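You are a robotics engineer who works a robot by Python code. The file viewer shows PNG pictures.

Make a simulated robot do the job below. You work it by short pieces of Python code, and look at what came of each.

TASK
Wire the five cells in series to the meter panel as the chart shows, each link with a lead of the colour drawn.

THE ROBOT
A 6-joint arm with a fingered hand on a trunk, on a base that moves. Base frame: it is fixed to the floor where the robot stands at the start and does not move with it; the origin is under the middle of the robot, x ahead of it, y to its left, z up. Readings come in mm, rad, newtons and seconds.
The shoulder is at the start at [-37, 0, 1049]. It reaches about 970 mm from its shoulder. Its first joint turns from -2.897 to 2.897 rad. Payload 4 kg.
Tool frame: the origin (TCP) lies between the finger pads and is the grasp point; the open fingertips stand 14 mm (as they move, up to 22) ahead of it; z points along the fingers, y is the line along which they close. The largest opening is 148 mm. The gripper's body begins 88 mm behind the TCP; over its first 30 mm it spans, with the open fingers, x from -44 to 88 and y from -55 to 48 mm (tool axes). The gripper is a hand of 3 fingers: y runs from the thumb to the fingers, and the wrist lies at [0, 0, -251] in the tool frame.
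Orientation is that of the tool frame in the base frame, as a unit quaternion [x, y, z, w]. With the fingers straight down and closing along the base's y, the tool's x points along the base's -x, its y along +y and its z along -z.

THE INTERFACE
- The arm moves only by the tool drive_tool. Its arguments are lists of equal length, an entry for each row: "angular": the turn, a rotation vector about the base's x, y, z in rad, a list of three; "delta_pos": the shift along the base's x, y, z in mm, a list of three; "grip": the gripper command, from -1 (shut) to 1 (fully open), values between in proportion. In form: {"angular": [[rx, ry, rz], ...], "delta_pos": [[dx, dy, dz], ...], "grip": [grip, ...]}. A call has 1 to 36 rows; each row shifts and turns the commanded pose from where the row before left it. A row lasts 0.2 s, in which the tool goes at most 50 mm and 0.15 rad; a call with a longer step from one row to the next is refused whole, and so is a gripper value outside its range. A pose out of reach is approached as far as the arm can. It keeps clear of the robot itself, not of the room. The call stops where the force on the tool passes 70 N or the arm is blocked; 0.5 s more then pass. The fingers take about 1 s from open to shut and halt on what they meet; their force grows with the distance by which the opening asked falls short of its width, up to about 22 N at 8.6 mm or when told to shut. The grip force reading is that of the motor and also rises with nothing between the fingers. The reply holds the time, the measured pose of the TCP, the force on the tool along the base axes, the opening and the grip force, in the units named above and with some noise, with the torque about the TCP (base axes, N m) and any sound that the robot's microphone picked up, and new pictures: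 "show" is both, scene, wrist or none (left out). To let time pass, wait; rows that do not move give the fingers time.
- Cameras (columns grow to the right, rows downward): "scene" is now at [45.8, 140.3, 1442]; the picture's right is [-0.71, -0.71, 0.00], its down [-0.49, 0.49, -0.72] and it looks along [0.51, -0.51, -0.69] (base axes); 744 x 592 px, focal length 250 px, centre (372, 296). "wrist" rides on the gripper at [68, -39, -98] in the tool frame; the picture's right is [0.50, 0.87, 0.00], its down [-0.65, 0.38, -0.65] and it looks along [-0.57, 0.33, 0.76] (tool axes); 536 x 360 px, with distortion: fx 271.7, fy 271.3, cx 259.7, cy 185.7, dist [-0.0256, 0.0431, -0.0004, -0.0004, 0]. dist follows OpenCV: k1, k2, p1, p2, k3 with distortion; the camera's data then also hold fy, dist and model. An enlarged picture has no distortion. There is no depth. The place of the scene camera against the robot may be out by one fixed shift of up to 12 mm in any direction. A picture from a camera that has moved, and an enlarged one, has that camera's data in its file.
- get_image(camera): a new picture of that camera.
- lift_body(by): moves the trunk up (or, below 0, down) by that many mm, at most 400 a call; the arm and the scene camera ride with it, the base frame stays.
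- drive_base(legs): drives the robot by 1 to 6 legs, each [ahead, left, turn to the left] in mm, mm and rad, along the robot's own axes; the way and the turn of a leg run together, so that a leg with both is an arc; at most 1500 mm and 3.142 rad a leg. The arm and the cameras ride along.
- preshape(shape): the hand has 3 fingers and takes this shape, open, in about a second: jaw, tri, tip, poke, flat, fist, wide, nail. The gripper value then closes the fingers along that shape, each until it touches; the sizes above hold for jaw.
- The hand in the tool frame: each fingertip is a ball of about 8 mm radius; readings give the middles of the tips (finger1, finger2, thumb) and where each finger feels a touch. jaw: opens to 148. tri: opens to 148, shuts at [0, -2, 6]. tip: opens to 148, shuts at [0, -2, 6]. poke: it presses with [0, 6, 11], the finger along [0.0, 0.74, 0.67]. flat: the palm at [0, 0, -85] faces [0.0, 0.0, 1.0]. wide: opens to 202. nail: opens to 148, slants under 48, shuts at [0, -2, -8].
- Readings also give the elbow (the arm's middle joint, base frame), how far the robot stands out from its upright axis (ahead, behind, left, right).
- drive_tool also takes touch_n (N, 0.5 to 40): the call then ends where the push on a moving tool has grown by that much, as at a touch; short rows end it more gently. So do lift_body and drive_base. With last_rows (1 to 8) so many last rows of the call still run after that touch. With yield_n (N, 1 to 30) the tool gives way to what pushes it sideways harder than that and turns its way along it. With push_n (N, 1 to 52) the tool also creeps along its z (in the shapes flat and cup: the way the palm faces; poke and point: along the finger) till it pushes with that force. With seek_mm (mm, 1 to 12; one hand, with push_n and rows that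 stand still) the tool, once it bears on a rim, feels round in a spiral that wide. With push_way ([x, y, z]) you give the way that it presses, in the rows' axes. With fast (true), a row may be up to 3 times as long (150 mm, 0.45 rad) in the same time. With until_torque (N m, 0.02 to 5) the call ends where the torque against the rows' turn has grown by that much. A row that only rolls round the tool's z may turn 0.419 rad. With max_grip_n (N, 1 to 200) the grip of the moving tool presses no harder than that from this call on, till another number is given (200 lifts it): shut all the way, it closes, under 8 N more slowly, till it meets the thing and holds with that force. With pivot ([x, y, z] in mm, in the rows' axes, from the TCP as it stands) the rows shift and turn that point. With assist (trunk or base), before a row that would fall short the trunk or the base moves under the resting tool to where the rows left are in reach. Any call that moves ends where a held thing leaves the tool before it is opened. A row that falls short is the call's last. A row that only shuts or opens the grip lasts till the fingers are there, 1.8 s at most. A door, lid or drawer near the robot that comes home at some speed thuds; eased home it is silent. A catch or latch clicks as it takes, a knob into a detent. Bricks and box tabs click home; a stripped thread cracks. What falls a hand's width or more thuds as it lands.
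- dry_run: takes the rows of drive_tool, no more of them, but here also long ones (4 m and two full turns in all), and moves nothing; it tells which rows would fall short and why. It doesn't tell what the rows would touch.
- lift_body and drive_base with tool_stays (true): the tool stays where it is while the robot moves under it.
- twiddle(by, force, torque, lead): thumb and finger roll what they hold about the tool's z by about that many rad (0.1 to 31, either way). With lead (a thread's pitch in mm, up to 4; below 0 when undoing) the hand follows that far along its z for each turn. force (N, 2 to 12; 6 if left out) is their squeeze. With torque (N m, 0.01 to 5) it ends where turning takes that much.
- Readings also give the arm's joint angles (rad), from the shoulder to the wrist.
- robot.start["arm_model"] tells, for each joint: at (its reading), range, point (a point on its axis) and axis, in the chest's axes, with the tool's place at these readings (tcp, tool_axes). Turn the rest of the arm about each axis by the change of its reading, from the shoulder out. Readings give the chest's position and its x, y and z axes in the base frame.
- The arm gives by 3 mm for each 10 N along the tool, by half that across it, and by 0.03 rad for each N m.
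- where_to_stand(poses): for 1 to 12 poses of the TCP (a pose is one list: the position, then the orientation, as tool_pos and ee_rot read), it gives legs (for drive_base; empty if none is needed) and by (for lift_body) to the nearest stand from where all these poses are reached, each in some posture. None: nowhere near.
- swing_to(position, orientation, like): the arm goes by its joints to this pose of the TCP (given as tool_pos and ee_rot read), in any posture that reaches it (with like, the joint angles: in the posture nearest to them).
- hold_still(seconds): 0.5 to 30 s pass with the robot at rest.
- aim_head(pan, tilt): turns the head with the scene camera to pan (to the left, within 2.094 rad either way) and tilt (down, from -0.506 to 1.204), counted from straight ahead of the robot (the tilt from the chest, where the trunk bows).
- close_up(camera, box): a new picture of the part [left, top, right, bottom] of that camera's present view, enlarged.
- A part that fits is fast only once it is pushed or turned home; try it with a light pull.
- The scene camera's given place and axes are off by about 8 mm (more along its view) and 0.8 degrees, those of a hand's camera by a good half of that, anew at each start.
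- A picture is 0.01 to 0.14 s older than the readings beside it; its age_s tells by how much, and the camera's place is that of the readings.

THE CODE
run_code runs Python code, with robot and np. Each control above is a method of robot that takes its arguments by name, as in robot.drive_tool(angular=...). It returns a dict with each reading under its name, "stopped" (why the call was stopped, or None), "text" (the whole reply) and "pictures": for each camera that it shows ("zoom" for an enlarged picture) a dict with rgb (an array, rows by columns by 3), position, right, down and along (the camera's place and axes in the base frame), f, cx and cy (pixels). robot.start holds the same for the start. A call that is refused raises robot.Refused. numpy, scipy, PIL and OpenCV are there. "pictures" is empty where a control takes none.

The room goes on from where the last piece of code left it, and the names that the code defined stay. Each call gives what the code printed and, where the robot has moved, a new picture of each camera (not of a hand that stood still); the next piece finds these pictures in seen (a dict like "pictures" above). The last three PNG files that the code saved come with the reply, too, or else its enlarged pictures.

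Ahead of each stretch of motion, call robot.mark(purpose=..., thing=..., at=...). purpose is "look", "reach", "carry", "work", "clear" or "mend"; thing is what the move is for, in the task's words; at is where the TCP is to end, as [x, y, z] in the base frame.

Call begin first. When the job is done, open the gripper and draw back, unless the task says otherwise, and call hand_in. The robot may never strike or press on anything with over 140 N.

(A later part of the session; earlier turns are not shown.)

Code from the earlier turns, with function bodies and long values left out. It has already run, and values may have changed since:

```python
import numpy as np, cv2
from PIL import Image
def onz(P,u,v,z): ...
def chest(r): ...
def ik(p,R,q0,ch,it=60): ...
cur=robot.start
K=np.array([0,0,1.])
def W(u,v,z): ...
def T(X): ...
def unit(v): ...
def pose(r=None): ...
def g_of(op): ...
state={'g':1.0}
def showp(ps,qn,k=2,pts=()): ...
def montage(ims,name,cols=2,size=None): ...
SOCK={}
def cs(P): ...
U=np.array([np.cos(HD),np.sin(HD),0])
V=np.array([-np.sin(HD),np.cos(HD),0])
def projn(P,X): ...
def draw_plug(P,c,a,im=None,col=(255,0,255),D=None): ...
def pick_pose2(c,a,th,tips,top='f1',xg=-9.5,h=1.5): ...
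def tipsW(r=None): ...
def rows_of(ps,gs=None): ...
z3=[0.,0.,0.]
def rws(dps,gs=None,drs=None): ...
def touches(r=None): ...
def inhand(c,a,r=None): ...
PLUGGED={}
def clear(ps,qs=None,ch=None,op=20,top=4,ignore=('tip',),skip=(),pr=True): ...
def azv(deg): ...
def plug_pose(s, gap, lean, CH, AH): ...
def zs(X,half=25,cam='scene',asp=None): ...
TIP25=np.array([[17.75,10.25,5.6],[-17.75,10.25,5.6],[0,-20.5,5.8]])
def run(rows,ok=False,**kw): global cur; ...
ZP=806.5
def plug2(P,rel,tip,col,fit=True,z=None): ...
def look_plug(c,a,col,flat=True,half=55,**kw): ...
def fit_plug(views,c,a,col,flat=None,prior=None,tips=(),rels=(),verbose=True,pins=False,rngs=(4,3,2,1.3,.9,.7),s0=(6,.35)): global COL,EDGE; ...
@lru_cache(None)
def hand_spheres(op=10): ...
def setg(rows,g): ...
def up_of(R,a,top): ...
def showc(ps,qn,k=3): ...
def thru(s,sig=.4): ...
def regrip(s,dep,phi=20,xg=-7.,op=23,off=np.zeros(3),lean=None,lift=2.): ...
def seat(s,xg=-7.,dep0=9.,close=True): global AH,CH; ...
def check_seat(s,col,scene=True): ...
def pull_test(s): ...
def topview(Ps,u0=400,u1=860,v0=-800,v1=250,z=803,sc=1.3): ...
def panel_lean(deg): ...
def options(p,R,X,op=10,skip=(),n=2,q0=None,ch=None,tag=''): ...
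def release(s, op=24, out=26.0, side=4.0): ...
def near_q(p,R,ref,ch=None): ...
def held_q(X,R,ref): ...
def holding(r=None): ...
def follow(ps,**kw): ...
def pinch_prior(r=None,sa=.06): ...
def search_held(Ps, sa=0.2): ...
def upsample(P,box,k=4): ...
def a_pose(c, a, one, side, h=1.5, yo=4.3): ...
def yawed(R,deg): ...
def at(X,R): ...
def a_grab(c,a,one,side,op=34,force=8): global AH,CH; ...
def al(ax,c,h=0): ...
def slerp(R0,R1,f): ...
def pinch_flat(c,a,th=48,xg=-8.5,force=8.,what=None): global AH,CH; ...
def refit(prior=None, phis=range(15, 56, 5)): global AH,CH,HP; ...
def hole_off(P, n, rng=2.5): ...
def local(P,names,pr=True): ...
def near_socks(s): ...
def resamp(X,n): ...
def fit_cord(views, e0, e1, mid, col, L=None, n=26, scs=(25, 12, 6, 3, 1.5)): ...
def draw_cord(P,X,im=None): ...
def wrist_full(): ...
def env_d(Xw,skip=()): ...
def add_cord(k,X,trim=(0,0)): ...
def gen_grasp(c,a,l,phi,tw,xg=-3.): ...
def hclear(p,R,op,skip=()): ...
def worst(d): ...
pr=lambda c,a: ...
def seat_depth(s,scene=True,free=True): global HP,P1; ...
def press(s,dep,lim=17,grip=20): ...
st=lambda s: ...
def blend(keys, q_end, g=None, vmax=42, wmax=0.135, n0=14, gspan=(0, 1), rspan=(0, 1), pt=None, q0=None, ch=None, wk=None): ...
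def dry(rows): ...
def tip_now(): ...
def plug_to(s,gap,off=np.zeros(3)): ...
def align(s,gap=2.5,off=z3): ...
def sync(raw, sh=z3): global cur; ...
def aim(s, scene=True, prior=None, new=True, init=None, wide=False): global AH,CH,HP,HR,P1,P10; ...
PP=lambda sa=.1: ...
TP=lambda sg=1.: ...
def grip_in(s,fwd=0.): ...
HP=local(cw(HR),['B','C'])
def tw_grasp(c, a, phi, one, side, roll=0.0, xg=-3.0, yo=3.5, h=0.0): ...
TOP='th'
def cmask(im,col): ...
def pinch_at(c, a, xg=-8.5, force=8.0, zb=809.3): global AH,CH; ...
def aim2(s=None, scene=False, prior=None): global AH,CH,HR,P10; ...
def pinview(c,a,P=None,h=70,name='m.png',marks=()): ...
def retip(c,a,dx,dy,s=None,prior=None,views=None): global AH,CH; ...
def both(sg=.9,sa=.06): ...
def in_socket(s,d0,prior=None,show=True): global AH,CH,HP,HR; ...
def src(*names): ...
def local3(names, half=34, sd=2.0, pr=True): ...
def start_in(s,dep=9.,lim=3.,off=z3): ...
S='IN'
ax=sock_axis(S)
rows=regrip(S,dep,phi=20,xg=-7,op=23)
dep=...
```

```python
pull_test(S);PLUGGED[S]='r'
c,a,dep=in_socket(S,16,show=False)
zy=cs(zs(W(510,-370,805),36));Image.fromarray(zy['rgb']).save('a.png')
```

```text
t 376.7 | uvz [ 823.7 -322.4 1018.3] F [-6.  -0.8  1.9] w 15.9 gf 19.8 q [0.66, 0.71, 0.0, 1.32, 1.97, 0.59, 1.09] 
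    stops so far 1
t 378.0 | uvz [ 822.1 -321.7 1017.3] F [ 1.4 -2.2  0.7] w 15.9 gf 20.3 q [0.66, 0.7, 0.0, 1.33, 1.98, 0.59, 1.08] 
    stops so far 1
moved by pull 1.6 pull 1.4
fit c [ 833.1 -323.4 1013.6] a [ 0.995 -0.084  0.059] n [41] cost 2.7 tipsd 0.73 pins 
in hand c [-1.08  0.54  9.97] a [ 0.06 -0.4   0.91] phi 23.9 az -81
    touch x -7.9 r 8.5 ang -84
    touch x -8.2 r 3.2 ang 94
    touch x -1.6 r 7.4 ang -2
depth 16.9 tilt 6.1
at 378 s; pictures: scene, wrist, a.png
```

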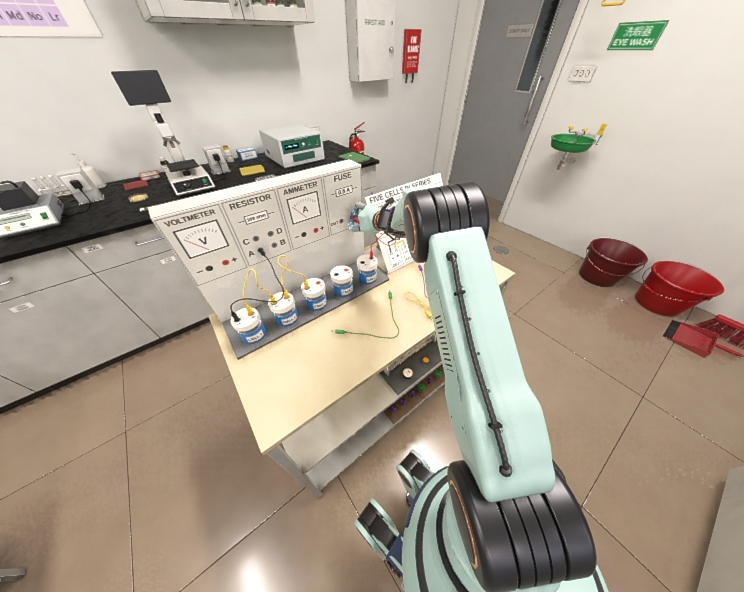

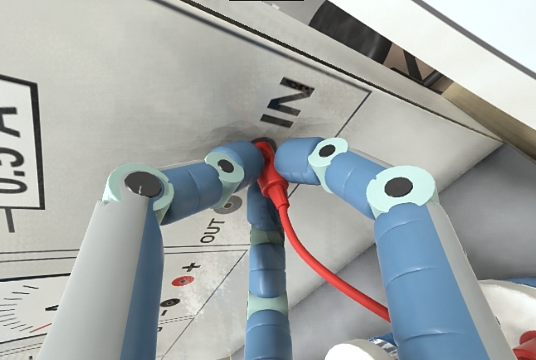

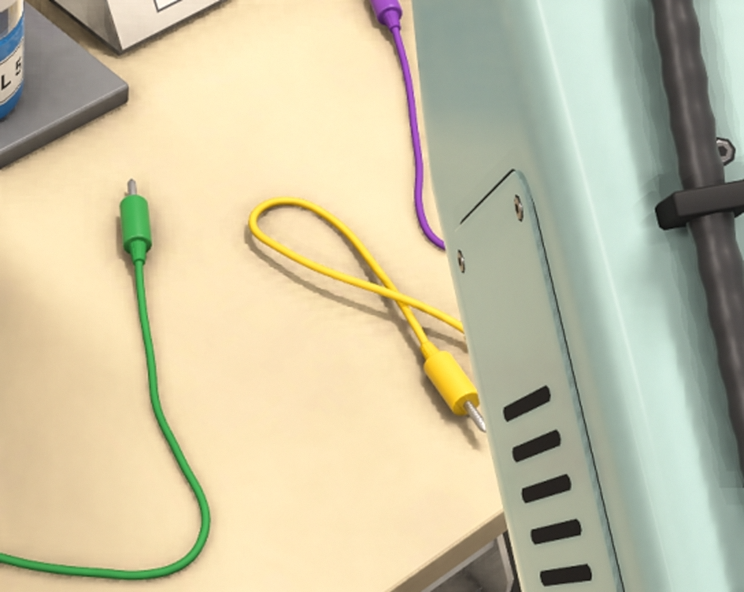

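```python
cYL,aYL=plug2(zy,(424,343),(486,432),'y')
cYR,aYR=W(452.7,-393.6,ZP),azv(-159)
cG,aG=plug2(zy,(139,262),(131,180),'g')
for nm,(c_,a_),oth in(('L',(cYL,aYL),(cYR,aYR)),('R',(cYR,aYR),(cYL,aYL))):
    LYING={'GR':(cG,aG),'other':oth}
    for th in(48,44,40):
      for sk in(0,6,-6):
        az=np.degrees(np.arctan2(a_@V,a_@U))+sk;ah=azv(az)
        pp,Rp=pick_pose2(c_-8.5*a_+8.5*ah,ah,th,TIP25,TOP,xg=-8.5);X,r,n=hand_spheres(23);D=env_d(X@Rp.T+pp)['lying other']-r;n=np.array(n)
        print(nm,th,sk,{k:round(float(D[n==k].min()),1) for k in('tip','fin')})
    pp,Rp=pick_pose2(c_,a_,46,TIP25,TOP,xg=-8.5);options(pp,Rp,c_,op=25,n=2,tag=nm)
```

```text
plug [ 458.3 -360.4  806.5] az 163 len 51
plug [ 608.9 -317.7  806.5] az -36 len 52
L 48 0 {'tip': -4.5, 'fin': -1.5}
L 48 6 {'tip': -5.3, 'fin': -1.0}
L 48 -6 {'tip': -3.2, 'fin': -4.0}
L 44 0 {'tip': -4.5, 'fin': -1.3}
L 44 6 {'tip': -5.4, 'fin': -0.4}
L 44 -6 {'tip': -3.2, 'fin': -3.6}
L 40 0 {'tip': -4.5, 'fin': -1.2}
L 40 6 {'tip': -5.4, 'fin': 0.3}
L 40 -6 {'tip': -3.3, 'fin': -3.2}
L [ 0.72  1.2   0.    0.66 -0.13  1.92 -0.32] sight (-37, 'arm') [('lying other', (-5, 'tip', 0)), ('table', (5, 'fin', 0))]
R 48 0 {'tip': -0.1, 'fin': -7.2}
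R 48 6 {'tip': 1.1, 'fin': -7.4}
R 48 -6 {'tip': -1.2, 'fin': -7.1}
R 44 0 {'tip': -0.1, 'fin': -6.2}
R 44 6 {'tip': 1.1, 'fin': -6.4}
R 44 -6 {'tip': -1.2, 'fin': -6.1}
R 40 0 {'tip': -0.2, 'fin': -5.3}
R 40 6 {'tip': 1.1, 'fin': -5.5}
R 40 -6 {'tip': -1.2, 'fin': -5.2}
R [ 0.61  0.98  0.    1.11  2.65 -1.49  2.46] sight (-52, 'arm') [('lying other', (-7, 'fin', 0)), ('table', (5, 'fin', 0))]
R [ 0.61  0.98  0.    1.11 -0.49  1.49 -0.68] sight (-52, 'arm') [('lying other', (-7, 'fin', 0)), ('table', (5, 'fin', 0))]
at 378 s; pictures: none, as the robot has not moved
```

```python
Pz=cs(zs(W(720,-350,970),40));Wf=wrist_full()
e0=(SOCK['IN']-13*U,U);e1=(SOCK['c5+']+13*K,-K)
Xr=fit_cord([Pz,Wf],e0,e1,[W(760,-326,990),W(700,-350,950),W(670,-400,930),W(710,-370,965)],'r',L=335)
print(np.array([T(x) for x in Xr[::3]]).round())
montage([draw_cord(Pz,Xr),draw_cord(Wf,Xr)],'a.png',2)
```

```text
cord length 333
[[ 809. -324. 1014.]
 [ 772. -324. 1008.]
 [ 736. -337.  994.]
 [ 697. -338.  986.]
 [ 668. -358.  974.]
 [ 680. -394.  974.]
 [ 716. -392.  984.]
 [ 727. -357.  974.]
 [ 730. -327.  949.]]
at 378 s; pictures: a.png
```

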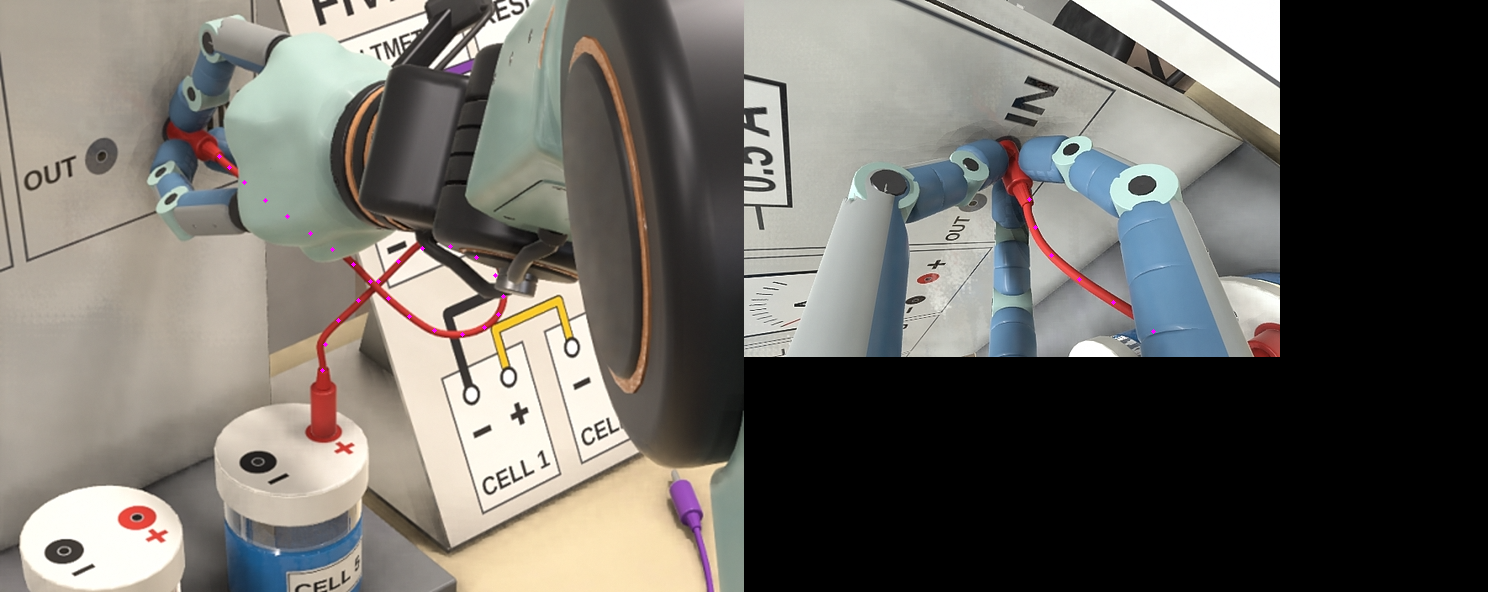

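```python
add_cord('r1',Xr,(10,10));LYING={'GR':(cG,aG),'YR':(cYR,aYR)}
p0,R0=pose();pp,Rp=pick_pose2(cYL,aYL,45,TIP25,TOP,xg=-8.5);qh=near_q(pp+24*K,Rp,[0.72,1.2,0,0.66,-0.13,1.92,-0.32]);print(qh.round(2))
keys=[p0-25*R0[:,2]+2*K,p0-60*R0[:,2]+14*K,W(680,-330,1070),W(570,-345,1020),W(495,-358,920)]
rows,ps,qn=blend(keys,qh,n0=24,rspan=(.1,.95))
showp(ps,qn,2);clear(ps[2:],qn[2:],op=26,skip=(S,),top=6);print(len(ps));dry(rows)
for az in(-160,-145,130,120):
    p1,R1=plug_pose('c4-',10,azv(az),np.array([.4,1.8,11.]),unit([0,-.69,.72]));options(p1,R1,SOCK['c4-'],n=1,tag=str(az))
```

```text
[ 0.7  1.1  0.   0.7 -0.1  1.9 -0.3]
0 [ 824. -325. 1017.] z [ 0.94  0.01 -0.34] q [0.66 0.7  0.   1.33 1.98 0.59 1.08]
2 [ 783. -328. 1042.] z [ 0.93 -0.02 -0.36] q [0.7  0.58 0.   1.48 1.97 0.6  1.07]
4 [ 751. -327. 1057.] z [ 0.92  0.06 -0.39] q [0.76 0.52 0.   1.52 1.8  0.7  0.96]
6 [ 717. -329. 1065.] z [ 0.89  0.14 -0.44] q [0.83 0.48 0.   1.54 1.62 0.81 0.84]
8 [ 683. -331. 1069.] z [ 0.84  0.22 -0.5 ] q [0.89 0.46 0.   1.54 1.45 0.92 0.72]
10 [ 650. -335. 1064.] z [ 0.76  0.29 -0.58] q [0.94 0.46 0.   1.5  1.27 1.03 0.61]
12 [ 617. -339. 1049.] z [ 0.66  0.35 -0.67] q [0.97 0.48 0.   1.45 1.1  1.14 0.49]
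14 [ 587. -343. 1031.] z [ 0.52  0.4  -0.76] q [0.99 0.52 0.   1.38 0.92 1.25 0.37]
16 [ 562. -347. 1012.] z [ 0.36  0.42 -0.83] q [0.98 0.57 0.   1.28 0.76 1.36 0.26]
18 [ 540. -351.  989.] z [ 0.18  0.43 -0.88] q [0.95 0.64 0.   1.19 0.59 1.46 0.15]
20 [ 521. -354.  962.] z [-0.01  0.42 -0.91] q [0.91 0.72 0.   1.08 0.43 1.57 0.04]
22 [ 503. -357.  934.] z [-0.22  0.38 -0.9 ] q [ 0.86  0.82  0.    0.98  0.26  1.67 -0.07]
24 [ 488. -359.  906.] z [-0.42  0.31 -0.85] q [ 0.8   0.92  0.    0.88  0.1   1.77 -0.18]
26 [ 475. -361.  877.] z [-0.61  0.22 -0.76] q [ 0.74  1.04  0.    0.77 -0.07  1.88 -0.29]
28 [ 463. -362.  843.] z [-0.68  0.21 -0.7 ] q [ 0.73  1.13  0.    0.72 -0.12  1.91 -0.33]
clear [('cord r1', (-15, 'arm', 26)), ('lying YR', (12, 'tip', 26)), ('table', (29, 'fin', 26)), ('chart', (33, 'fin', 0)), ('panel', (39, 'tip', 0)), ('plug c5+', (62, 'arm', 26))]
29
dry: every row is in reach
-160 [ 0.55  0.51  0.    1.61  1.23  0.61 -1.71] sight (12, 'tip') [('cell4', (24, 'tip', 0)), ('cell3', (54, 'tip', 0))]
-145 [ 0.6   0.6   0.    1.45  1.1   0.86 -1.78] sight (15, 'tip') [('cell4', (24, 'tip', 0)), ('cell3', (55, 'tip', 0))]
130 [ 0.15  0.51  0.    1.57 -1.06  0.61  1.67] sight (-9, 'arm') [('cell4', (24, 'tip', 0)), ('cell3', (35, 'fin', 0))]
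120 [ 0.12  0.57  0.    1.45 -0.98  0.79  1.73] sight (-21, 'arm') [('cell4', (24, 'tip', 0)), ('cell3', (31, 'fin', 0))]
at 378 s; pictures: scene, wrist
```

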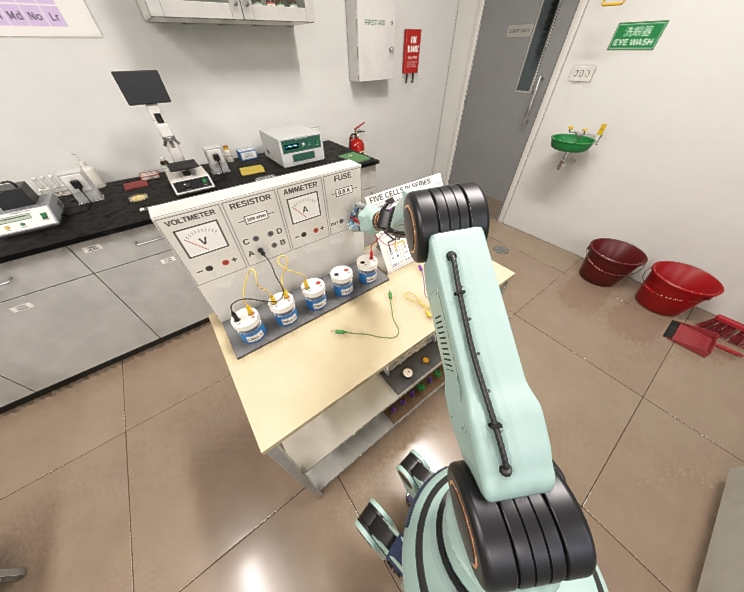

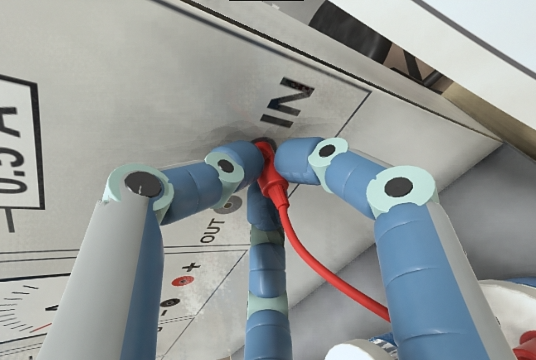

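```python
def leave(ps,k,what,nxt,at_,op=28,op2=25,ok=True):
    # open, draw back over the first k rows, then go on to the next thing
    robot.mark(purpose='clear',thing=what,at=[float(x) for x in ps[k][0]])
    run(rws([z3],[g_of(op)]),ok=True)
    rows=rows_of([pose()]+list(ps[1:]),[g_of(op)]*k+[g_of(op2)]*(len(ps)-1-k))
    run({n:v[:k] for n,v in rows.items()},ok=ok)
    robot.mark(purpose='reach',thing=nxt,at=[float(x) for x in at_])
    follow_g(ps[k:],g_of(op2))
def follow_g(ps,g):
    state['g']=g;return follow(ps)
leave(ps,4,'red lead, plugged into IN','third yellow lead, first plug',pp,op2=22)
COL='y';c,a,Pw=look_plug(cYL,aYL,'y');print(cur['fingertips'])
```

```text
t 379.7 | uvz [ 821.2 -321.4 1018.3] F [-0.5 -0.4 -0.1] w 28.4 gf 0.0 q [0.66, 0.7, 0.0, 1.32, 1.97, 0.59, 1.09] 
    stops so far 1
t 381.0 | uvz [ 753.1 -328.7 1056.1] F [-0.9  0.7  1.1] w 27.6 gf 0.2 q [0.76, 0.53, 0.0, 1.51, 1.79, 0.7, 0.97] 
    stops so far 1
t 386.3 | uvz [ 462.2 -362.1  843.8] F [1.  0.1 0.6] w 21.6 gf 0.0 q [0.73, 1.14, 0.0, 0.7, -0.12, 1.92, -0.33] 
    stops so far 1
fit c [ 456.2 -359.   806.5] a [-0.955  0.296  0.003] n [40] cost 4.6 tipsd 0.67 pins 
[[17.1, 9.4, 5.5], [-15.9, 8.3, 6.4], [0.0, -18.8, 6.0]]
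at 386 s; pictures: scene, wrist, m.png
```

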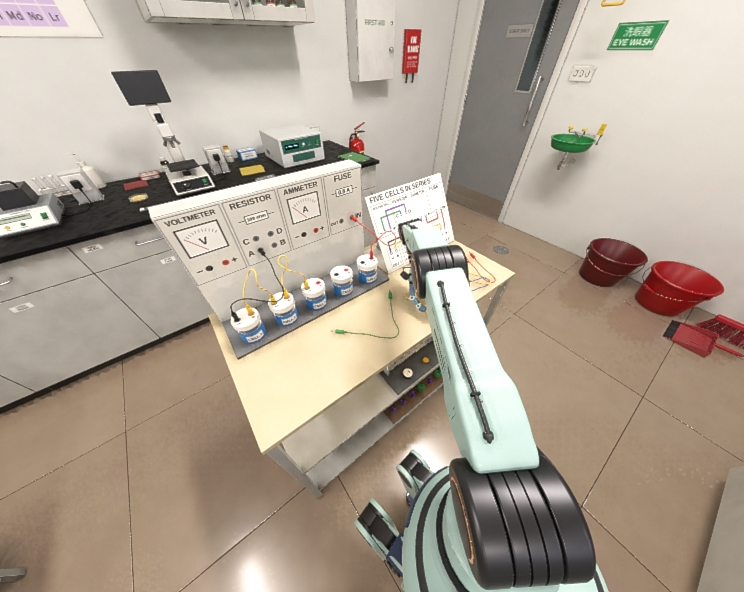

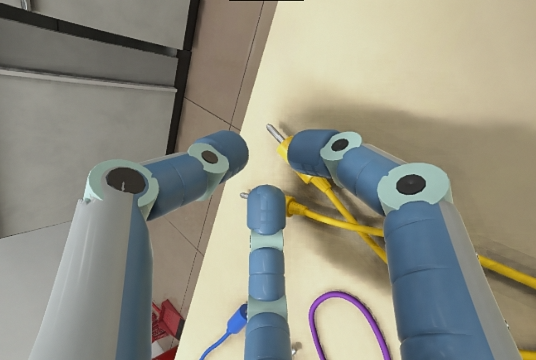

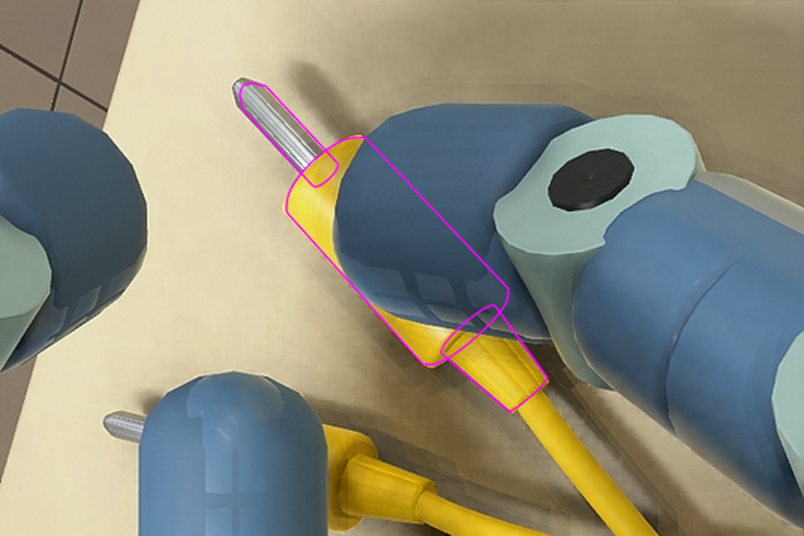

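```python
cYL,aYL=c,unit([a[0],a[1],0])
c2,a2=plug2(Pw,(433/1.5,507/1.5),(104/1.5,422/1.5),'y',fit=False)
c3,a3=plug2(Pw,(531/1.5,397/1.5),(236/1.5,80/1.5),'y',fit=False)
LYING['YR']=(c2,a2)
pp,Rp=pick_pose2(cYL,aYL,45,TIP25,TOP,xg=-8.5)
X,r,n=hand_spheres(22);D=env_d(X@Rp.T+pp)['lying YR']-r;n=np.array(n);print({k:round(float(D[n==k].min()),1) for k in('tip','fin')})
print(T(pp),T(pose()[0]));print(ik(pp-4*K,Rp,cur['joint angles'],chest(cur)))
Image.fromarray(cs(zs(W(720,-350,970),40))['rgb']).save('a.png')
```

```text
plug [ 451.7 -393.2  806.5] az -159 len 54
plug [ 455.7 -358.9  806.5] az 163 len 54
{'tip': -2.7, 'fin': -2.3}
[ 461.2 -360.6  819.2] [ 462.2 -362.1  843.8]
(array([ 0.7,  1.2,  0. ,  0.7, -0.1,  1.9, -0.3]), np.float64(1.5664762164900685e-05))
at 386 s; pictures: a.png
```

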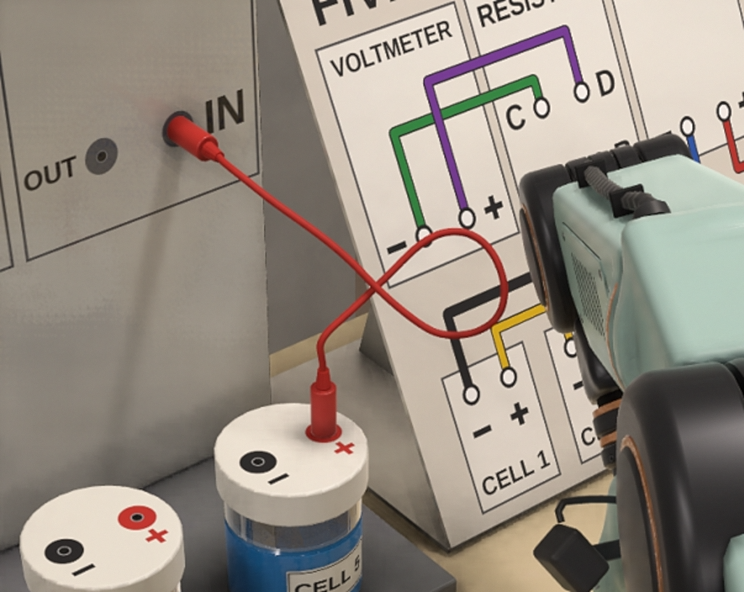

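```python
S='c4-';right=-np.cross(K,aYL)
pinch_flat(cYL+.9*right,aYL,th=45.5);print(cur['fingertips'],cur['touch'])
CH,AH=inhand(cYL+.7*K,aYL)
c,a=aim(None,scene=False,prior=TP())
```

```text
t 388.3 | uvz [ 463.3 -358.9  817.3] F [ 1.3  2.5 11.8] w 22.6 gf 0.1 q [0.71, 1.17, 0.0, 0.72, -0.13, 1.87, -0.31] 
    stops so far 1
   tipsW [array([ 469.5, -344.9,  808.5]), array([ 460.1, -375.1,  809.8]), array([ 446.7, -353.6,  826.5])] touchW [array([ 470.6, -341.9,  799.4]), array([ 466.2, -392.4,  805.5]), None]
t 390.0 | uvz [ 461.6 -359.3  813.2] F [ 0.9 -0.1  3.3] w 15.2 gf 8.1 q [0.72, 1.18, 0.0, 0.72, -0.12, 1.87, -0.31] 
    stops so far 1
   tipsW [array([ 465. , -348.2,  807.2]), array([ 457.8, -367.7,  810.9]), array([ 452.6, -356.6,  817.9])] touchW [array([ 463.7, -352.6,  806.4]), array([ 458.7, -364.3,  807.6]), array([ 453.5, -357.2,  812.4])]
[[11.6, 4.2, 4.2], [-9.1, 0.8, 2.5], [-0.1, -9.9, 3.5]] [[7.1, 4.8, 4.7], [-5.6, 3.1, 4.9], [-0.4, -5.3, 6.6]]
fit c [ 454.8 -355.1  806.7] a [-0.926  0.35  -0.14 ] n [19] cost 2.3 tipsd 1.29 pins [(-0.0, 3.0)]
in hand c [ 1.44 -0.04 10.79] a [ 0.06 -0.59  0.81] phi 36.2 az -84
    touch x -7.4 r 6.1 ang -88
    touch x -7.0 r 6.7 ang 87
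    touch x -0.4 r 7.0 ang 20
at 390 s; pictures: scene, wrist, m.png
```

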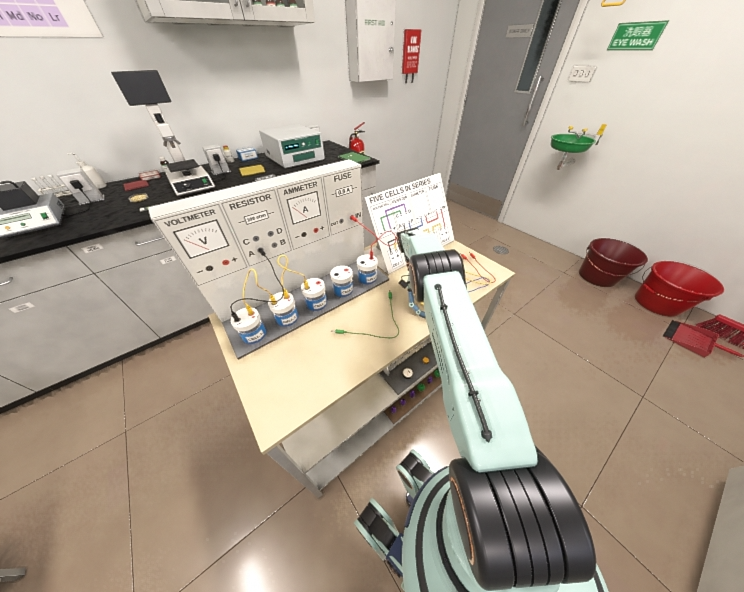

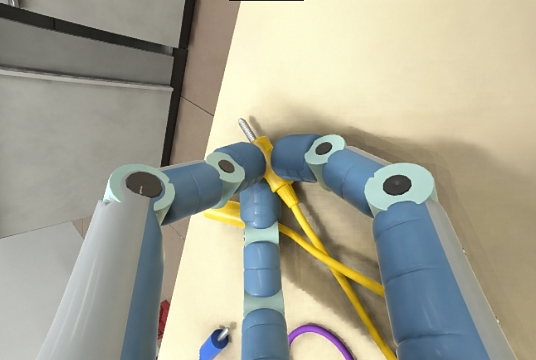

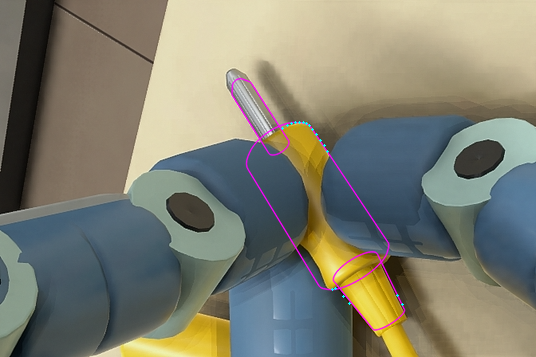

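```python
robot.mark(purpose='mend',thing='third yellow lead: slide the plug clear of its twin and pinch it squarely',at=[float(x) for x in pose()[0]+20*right])
run(rws([4*right+1.5*K,6*right+.5*K,6*right,4*right+.5*K]),ok=True);touches()
run(rws([z3,-1.5*K,-1*K],[g_of(22)]*3),ok=True);touches();print(cur['fingertips'])
c,a,Pw=look_plug(cYL+20*right,aYL,'y',rngs=(5,4,3,2,1.5,1),s0=(4,.25))
```

```text
t 391.4 | uvz [ 467.3 -340.3  816. ] F [ 0.5 -0.8  1.6] w 11.8 gf 5.7 q [0.69, 1.14, 0.0, 0.77, -0.1, 1.85, -0.28] 
    stops so far 1
   tipsW [array([ 470.3, -329. ,  809.9]), array([ 462.2, -349.5,  812.4]), array([ 459. , -337.5,  819.9])] touchW [array([ 468.1, -334.3,  808.4]), array([ 463.3, -345.4,  809.4]), array([ 459.7, -338.9,  815.2])]
t 392.9 | uvz [ 467.9 -339.5  817.2] F [-1.2  1.  12.6] w 24.2 gf 0.0 q [0.69, 1.14, 0.0, 0.78, -0.11, 1.85, -0.28] 
    stops so far 1
   tipsW [array([ 473.6, -325.4,  807.9]), array([ 466. , -354.8,  809.3]), array([ 450.5, -334.7,  827.7])] touchW [array([ 476. , -323.1,  800.3]), array([ 470.2, -369.3,  803.1]), None]
[[15.2, 7.4, 5.6], [-15.1, 7.6, 3.7], [-0.6, -20.1, 5.6]]
fit c [ 459.6 -339.3  806.5] a [-0.944  0.329  0.002] n [61] cost 9.4 tipsd 0.71 pins
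at 393 s; pictures: scene, wrist, m.png
```

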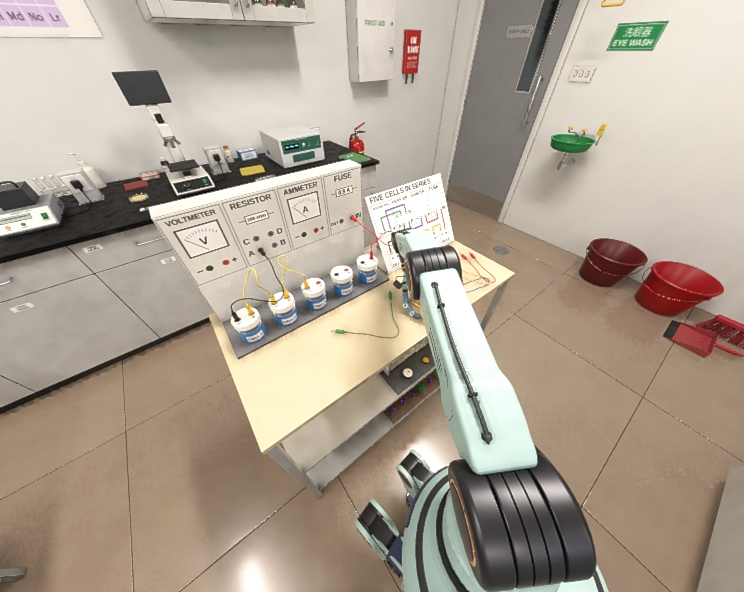

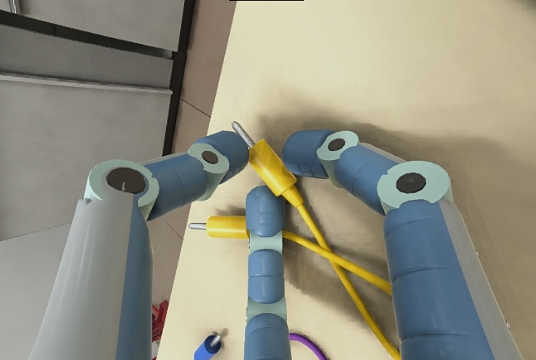

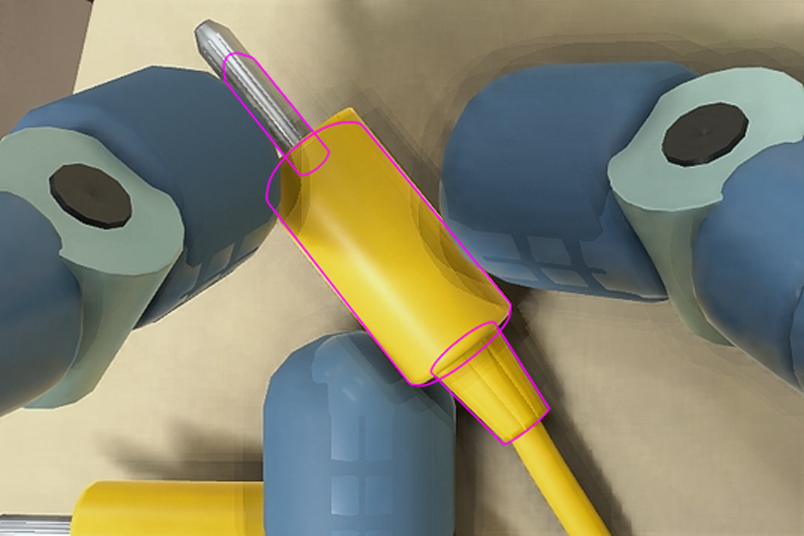

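```python
q=np.array([202/1.5,22/1.5])
pr=lambda c_,a_:np.array([((c_-13*a_)[2]-6.5*np.sqrt(1-a_[2]**2)-800)/.5])
c,a=fit_plug([Pw],c+1.5*K,unit(a+.15*K),'y',prior=pr,tips=[(0,q)],rngs=(3,2,1.5,1.2,1,.8),s0=(4,.25))
montage([cv2.resize(draw_plug(Pw,c,a),None,fx=1.5,fy=1.5,interpolation=cv2.INTER_CUBIC)],'m.png',1)
print('el',np.degrees(np.arcsin(a[2])),inhand(c,a));tw=tipsW();print([((t-c)@a).round(1) for t in tw],[((t-c)@np.cross(K,a)).round(1) for t in tw])
```

```text
fit c [ 460.7 -337.6  809.6] a [-0.843  0.472  0.258] n [65] cost 10.0 tipsd 0.96 pins 
el 14.980999630608379 (array([-0.2,  0.2, 10.6]), array([ 0.2, -0.8,  0.5]))
[np.float64(-5.5), np.float64(-12.6), np.float64(14.6)] [np.float64(-16.3), np.float64(12.1), np.float64(2.4)]
at 393 s; pictures: m.png
```

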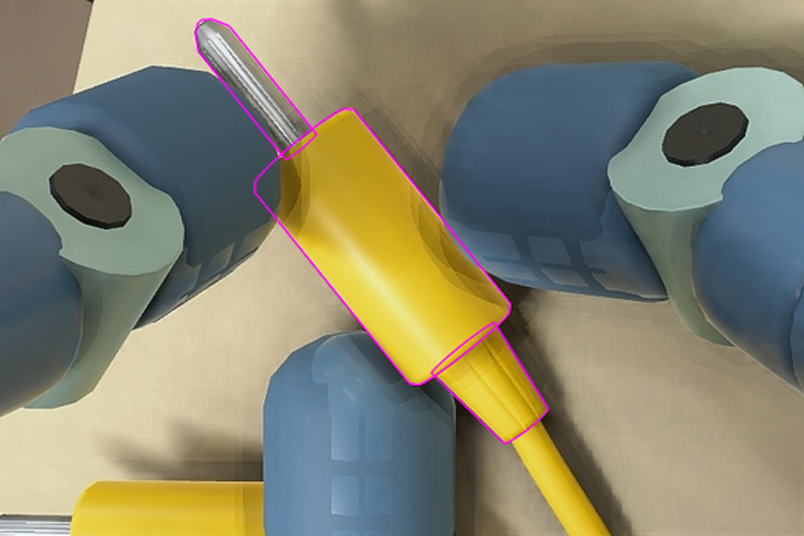

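```python
A,B=onz(Pw,532/1.5,425/1.5,803),onz(Pw,596/1.5,534/1.5,802);d_=A-B;print('cord az',np.degrees(np.arctan2(d_@V,d_@U)),T(A),T(B))
ah=azv(155);p0,R0=pose();tw=tipsW();m=(tw[0]+tw[1])/2;R1=yawed(R0,-7.5);tg=c-8*a;tg[2]=m[2]+.8
p1=tg-R1@(R0.T@(m-p0));print(T(p1-p0))
run(rows_of([(p0,R0),((p0+p1)/2+.6*K,slerp(R0,R1,.5)),(p1,R1)]));touches()
Fz=cur['force'][2];dz=float(np.clip(2.4+(6.5-Fz)*.35,1,4.5))
run(rws([-.55*dz*K,-.45*dz*K,-.2*K,z3],[g_of(18),g_of(13),g_of(9),-1]),max_grip_n=8,ok=True);touches();print(cur['fingertips'],cur['touch'])
CH,AH=inhand(c-1.5*K,unit(ah+.05*K))
c,a=aim(None,scene=False,prior=TP())
```

```text
cord az 147.59107805497723 [ 480.5 -348.3  803. ] [ 491.1 -355.1  802. ]
[-2.2 -1.   0.8]
t 394.2 | uvz [ 466.4 -341.8  819.6] F [ 1.4 -0.5 16.7] w 22.2 gf 0.0 q [0.72, 1.16, 0.0, 0.74, -0.04, 1.89, -0.2] 
    stops so far 1
   tipsW [array([ 475.9, -326.4,  809.3]), array([ 463.8, -355.6,  809.1]), array([ 449.8, -334.8,  830. ])] touchW [array([ 470.4, -327.9,  800.7]), array([ 461.6, -353.3,  801.2]), None]
t 395.6 | uvz [ 466.2 -341.9  813.7] F [ 2.6 -1.   5. ] w 16.4 gf 7.6 q [0.72, 1.16, 0.0, 0.75, -0.04, 1.88, -0.2] 
    stops so far 1
   tipsW [array([ 470.7, -330.4,  808.5]), array([ 460.5, -352.6,  808.8]), array([ 457.1, -338.1,  819.4])] touchW [array([ 469.3, -332.8,  806.1]), array([ 463.2, -348. ,  807.7]), array([ 457.1, -336. ,  813.4])]
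[[12.3, 3.1, 4.1], [-12.1, 3.1, 4.0], [-0.4, -11.0, 3.1]] [[9.6, 4.6, 6.0], [-6.8, 4.2, 4.4], [1.5, -7.3, 7.9]]
fit c [ 458.  -335.9  807.1] a [-0.875  0.484 -0.025] n [35] cost 7.0 tipsd 1.35 pins [(-0.0, 3.4)]
in hand c [ 1.63 -1.43 10.25] a [ 0.08 -0.68  0.73] phi 43.3 az -84
    touch x -6.6 r 8.6 ang -95
    touch x -8.7 r 7.8 ang 96
    touch x 2.3 r 5.9 ang 8
at 396 s; pictures: scene, wrist, m.png
```

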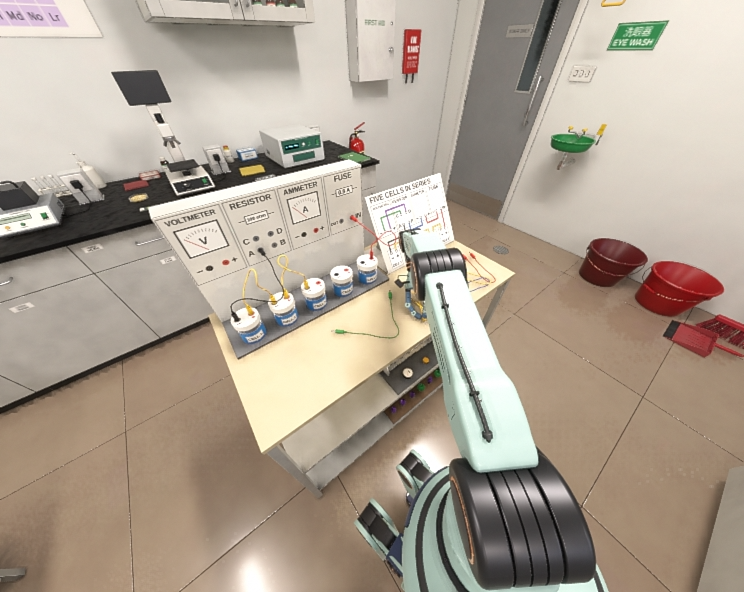

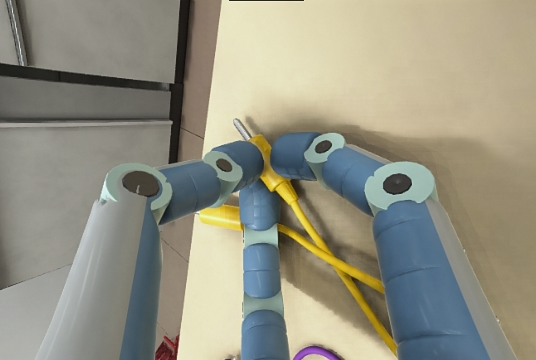

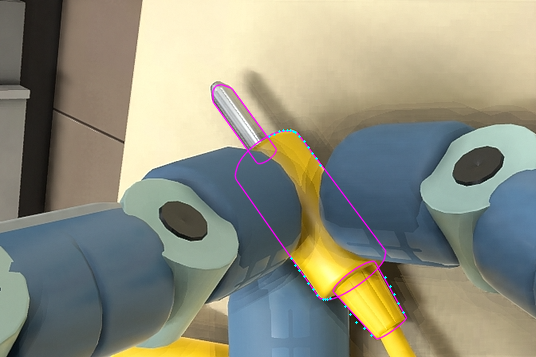

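```python
p1,R1=plug_pose(S,10,azv(125),CH,AH)
robot.mark(purpose='carry',thing='third yellow lead, first plug to cell 4 minus',at=[float(x) for x in p1])
run(rws([3*K,6*K+U,8*K+2*U+V,9*K+3*U+2*V]),ok=True);touches();print(cur['fingertips'],cur['touch'])
c,a=aim(None,scene=False,prior=both());LYING={'GR':(cG,aG)}
p1,R1=plug_pose(S,10,azv(125),CH,AH);q1=near_q(p1,R1,[0.13,0.54,0,1.5,-1.02,0.7,1.7])
rows,ps,qn=blend([W(485,-315,885),W(580,-250,945),W(700,-183,960)],q1,pt=CH,wmax=.11,vmax=30,rspan=(0.03,.9))
showc(ps,qn,2);clear(ps[2:],qn[2:],op=12);print(len(ps));ok=dry(rows)
```

```text
t 397.0 | uvz [ 470.3 -337.5  839.3] F [-0.5 -0.4  0.1] w 13.5 gf 7.8 q [0.72, 1.13, 0.0, 0.73, -0.03, 1.92, -0.2] 
    stops so far 1
   tipsW [array([ 475.3, -326.7,  832.3]), array([ 464.6, -347.3,  834.5]), array([ 462.7, -334.3,  843.9])] touchW [array([ 471.7, -330.4,  831.9]), array([ 468.5, -343.5,  831.9]), array([ 462.1, -333.5,  837. ])]
[[11.9, 5.0, 4.8], [-11.3, 2.7, 4.2], [-0.3, -9.0, 2.7]] [[7.1, 4.1, 6.4], [-6.2, 5.9, 4.6], [0.2, -4.7, 8.1]]
fit c [ 463.9 -334.4  828.7] a [-0.878  0.479 -0.002] n [32] cost 2.0 tipsd 1.29 pins [(-0.0, 4.4)]
in hand c [ 1.07 -0.06 12.11] a [ 0.07 -0.7   0.71] phi 44.4 az -84
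    touch x -6.5 r 6.6 ang -77
    touch x -10.0 r 6.6 ang 86
    touch x 0.3 r 6.2 ang 13
0 [ 464. -334.  829.] [-0.88  0.48 -0.  ] [ 0.72  1.13  0.    0.73 -0.03  1.93 -0.2 ]
2 [ 471. -327.  857.] [-0.88  0.47 -0.06] [ 0.68  1.02  0.    0.84 -0.09  1.86 -0.1 ]
4 [ 483. -317.  881.] [-0.88  0.45 -0.18] [ 0.61  0.9   0.    0.98 -0.18  1.75  0.06]
6 [ 499. -304.  901.] [-0.87  0.38 -0.31] [ 0.54  0.79  0.    1.11 -0.28  1.63  0.24]
8 [ 521. -288.  918.] [-0.84  0.29 -0.46] [ 0.45  0.69  0.    1.22 -0.38  1.51  0.42]
10 [ 548. -270.  933.] [-0.77  0.18 -0.61] [ 0.37  0.61  0.    1.32 -0.48  1.38  0.61]
12 [ 577. -252.  944.] [-0.66  0.07 -0.75] [ 0.29  0.54  0.    1.41 -0.59  1.24  0.81]
14 [ 609. -232.  951.] [-0.51 -0.01 -0.86] [ 0.22  0.49  0.    1.49 -0.71  1.1   1.03]
16 [ 644. -211.  956.] [-0.32 -0.05 -0.95] [ 0.18  0.46  0.    1.56 -0.83  0.95  1.25]
18 [ 680. -192.  958.] [-0.12 -0.03 -0.99] [ 0.15  0.44  0.    1.6  -0.96  0.79  1.48]
20 [ 721. -176.  945.] [-0. -0. -1.] [ 0.14  0.5   0.    1.55 -1.04  0.7   1.61]
21 [ 729. -174.  939.] [ 0.  0. -1.] [ 0.13  0.53  0.    1.52 -1.04  0.7   1.61]
pin clearance [(33, 'cell4'), (38, 'table'), (89, 'cell3')]
clear [('cord r1', (9, 'arm', 0)), ('cell4', (25, 'tip', 19)), ('cell3', (36, 'fin', 19)), ('plug c3-', (38, 'cam', 19))]
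22
dry: every row is in reach
at 397 s; pictures: scene, wrist, m.png
```

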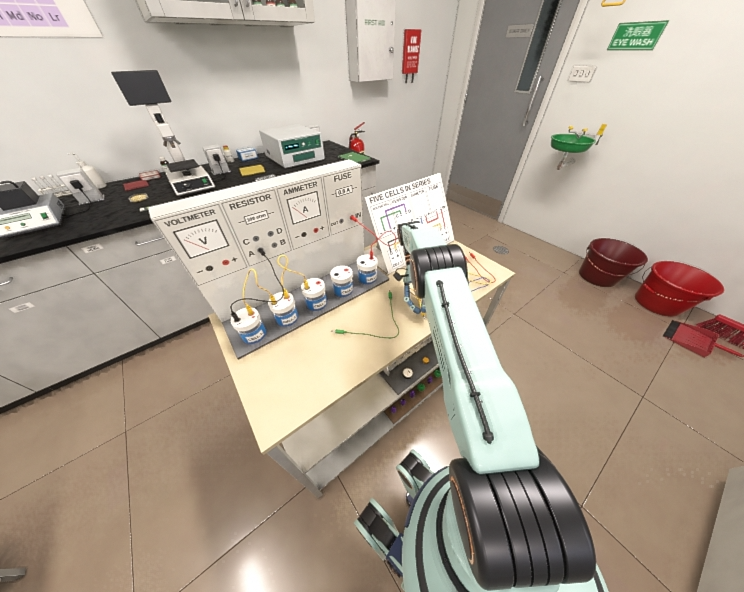

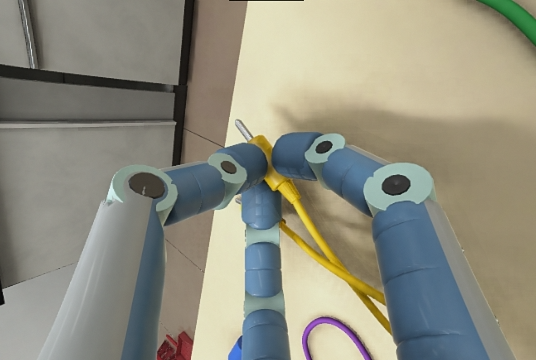

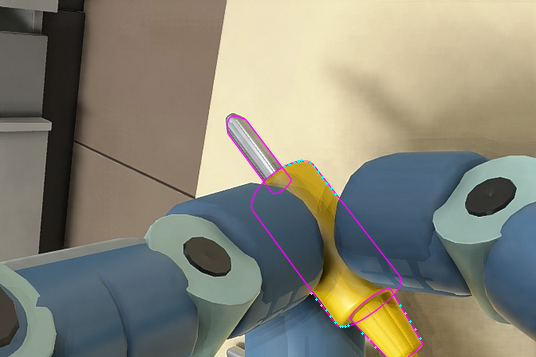

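```python
follow(ps[:8]);touches();print(cur['fingertips'],cur['touch'])
c,a=aim(None,scene=False,prior=both())
```

```text
t 399.2 | uvz [ 514.7 -294.   919.4] F [ 0.8  0.6 -0.4] w 13.2 gf 7.9 q [0.5, 0.73, 0.0, 1.17, -0.32, 1.56, 0.33] 
    stops so far 1
   tipsW [array([ 520.9, -289.1,  908.1]), array([ 509.4, -305.1,  920.6]), array([ 506.7, -289.2,  920.3])] touchW [array([ 517. , -293.2,  910.1]), array([ 512.8, -303.6,  917.3]), array([ 507.7, -292.8,  914.6])]
[[11.9, 5.0, 4.8], [-11.3, 2.7, 4.2], [-0.3, -9.0, 2.7]] [[6.1, 4.1, 6.2], [-7.1, 5.3, 4.8], [0.2, -4.2, 7.5]]
fit c [ 508.7 -294.6  908.6] a [-0.851  0.383 -0.361] n [36] cost 3.5 tipsd 1.46 pins [(-0.0, 2.1)]
in hand c [ 0.72  0.16 12.53] a [ 0.09 -0.73  0.68] phi 47.2 az -83
    touch x -6.7 r 6.3 ang -67
    touch x -9.7 r 7.3 ang 78
    touch x -0.3 r 6.7 ang 9
at 399 s; pictures: scene, wrist, m.png
```

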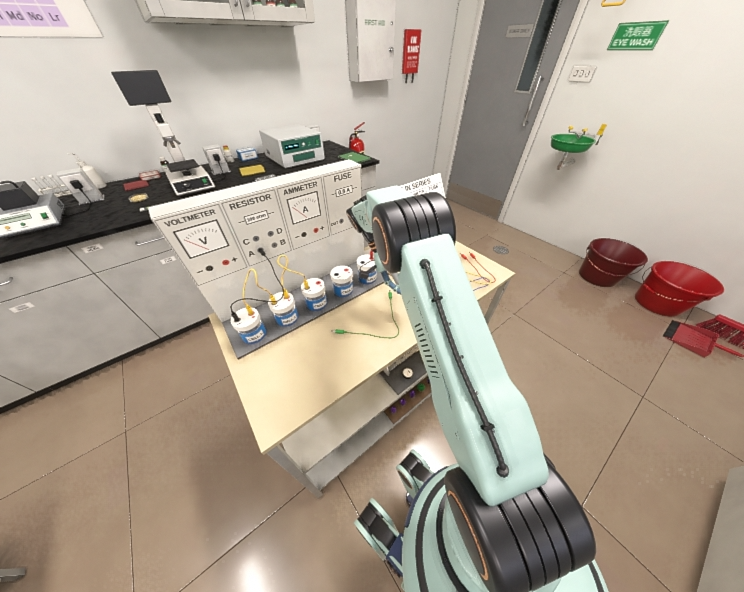

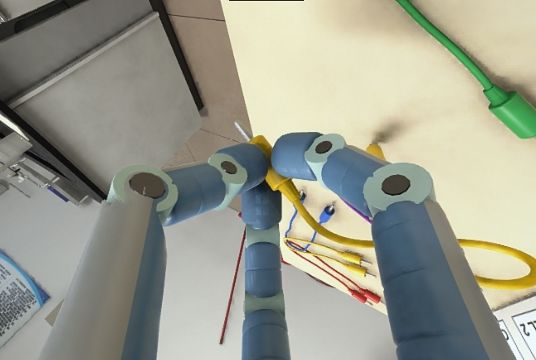

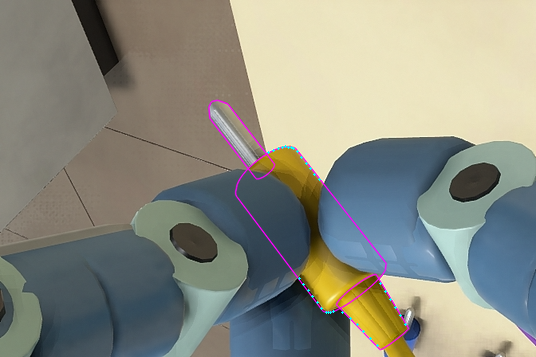

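```python
p1,R1=plug_pose(S,10,azv(125),CH,AH);q1=near_q(p1,R1,q1)
rows,ps,qn=blend([W(580,-245,948),W(700,-183,960)],q1,pt=CH,wmax=.11,vmax=30,rspan=(0,.85))
clear(ps[1:],qn[1:],op=12)
if dry(rows):
    follow(ps);touches();print(cur['fingertips'],cur['touch'])
    c,a=aim(S,scene=False,prior=both())
```

```text
clear [('cell4', (24, 'tip', 15)), ('cell3', (34, 'fin', 15)), ('plug c3-', (34, 'cam', 15)), ('plug c2+', (41, 'cam', 15))]
dry: every row is in reach
t 403.1 | uvz [ 722.7 -166.4  950.3] F [ 0.1 -0.7 -0.2] w 12.4 gf 3.9 q [0.12, 0.53, 0.0, 1.54, -1.13, 0.72, 1.69] 
    stops so far 1
   tipsW [array([ 737.8, -163.8,  948.3]), array([ 718.2, -178.7,  950.6]), array([ 718.5, -163. ,  938.6])] touchW [array([ 734.4, -169.6,  948.3]), array([ 723.6, -176.5,  950.1]), None]
[[13.5, 4.6, 6.0], [-11.2, 4.0, 5.4], [0.0, -12.2, 4.1]] [[7.2, 5.7, 8.1], [-5.6, 5.2, 6.6], None]
   holes [('c4-', [-0.54, -0.02], np.float64(1.96)), ('c4+', [-0.58, -0.06], np.float64(1.23))]
fit c [ 730.6 -175.   940. ] a [-0.031 -0.068 -0.997] n [32] cost 3.0 tipsd 1.28 pins [(-0.0, 3.4)]
in hand c [ 1.05  0.67 13.32] a [ 0.03 -0.71  0.71] phi 45.0 az -88
    touch x -7.1 r 6.3 ang -87
    touch x -8.1 r 6.6 ang 78
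tip - socket [ 0.8 -3.2 11.3] tilt 4.3 hand vs reading [ 1.2 -0.9 -1.6]
at 403 s; pictures: scene, wrist, m.png
```

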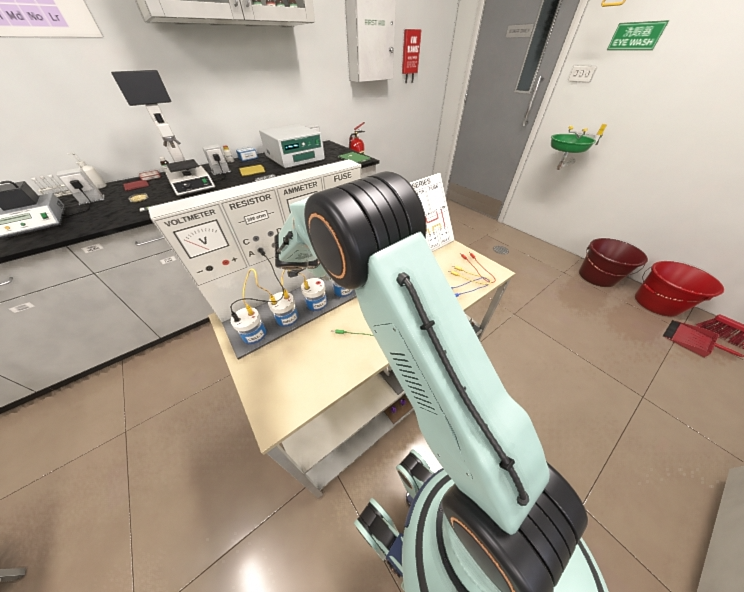

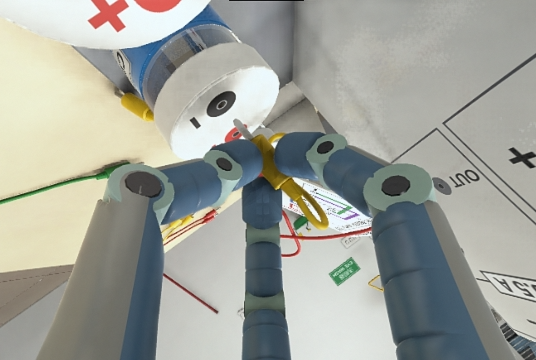

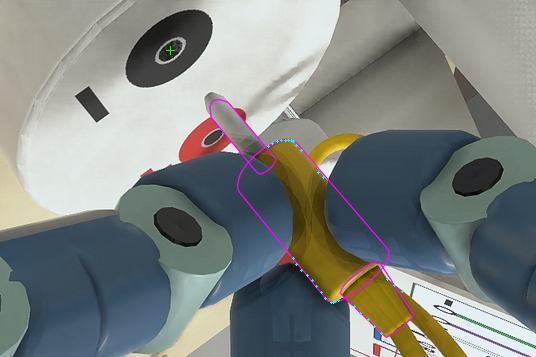

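```python
print(projn(HP,c+28.7*a));pinview(c,a,h=50)
```

```text
[[213.7 102.6]]
crop 178 70 x4
at 403 s; pictures: m.png
```

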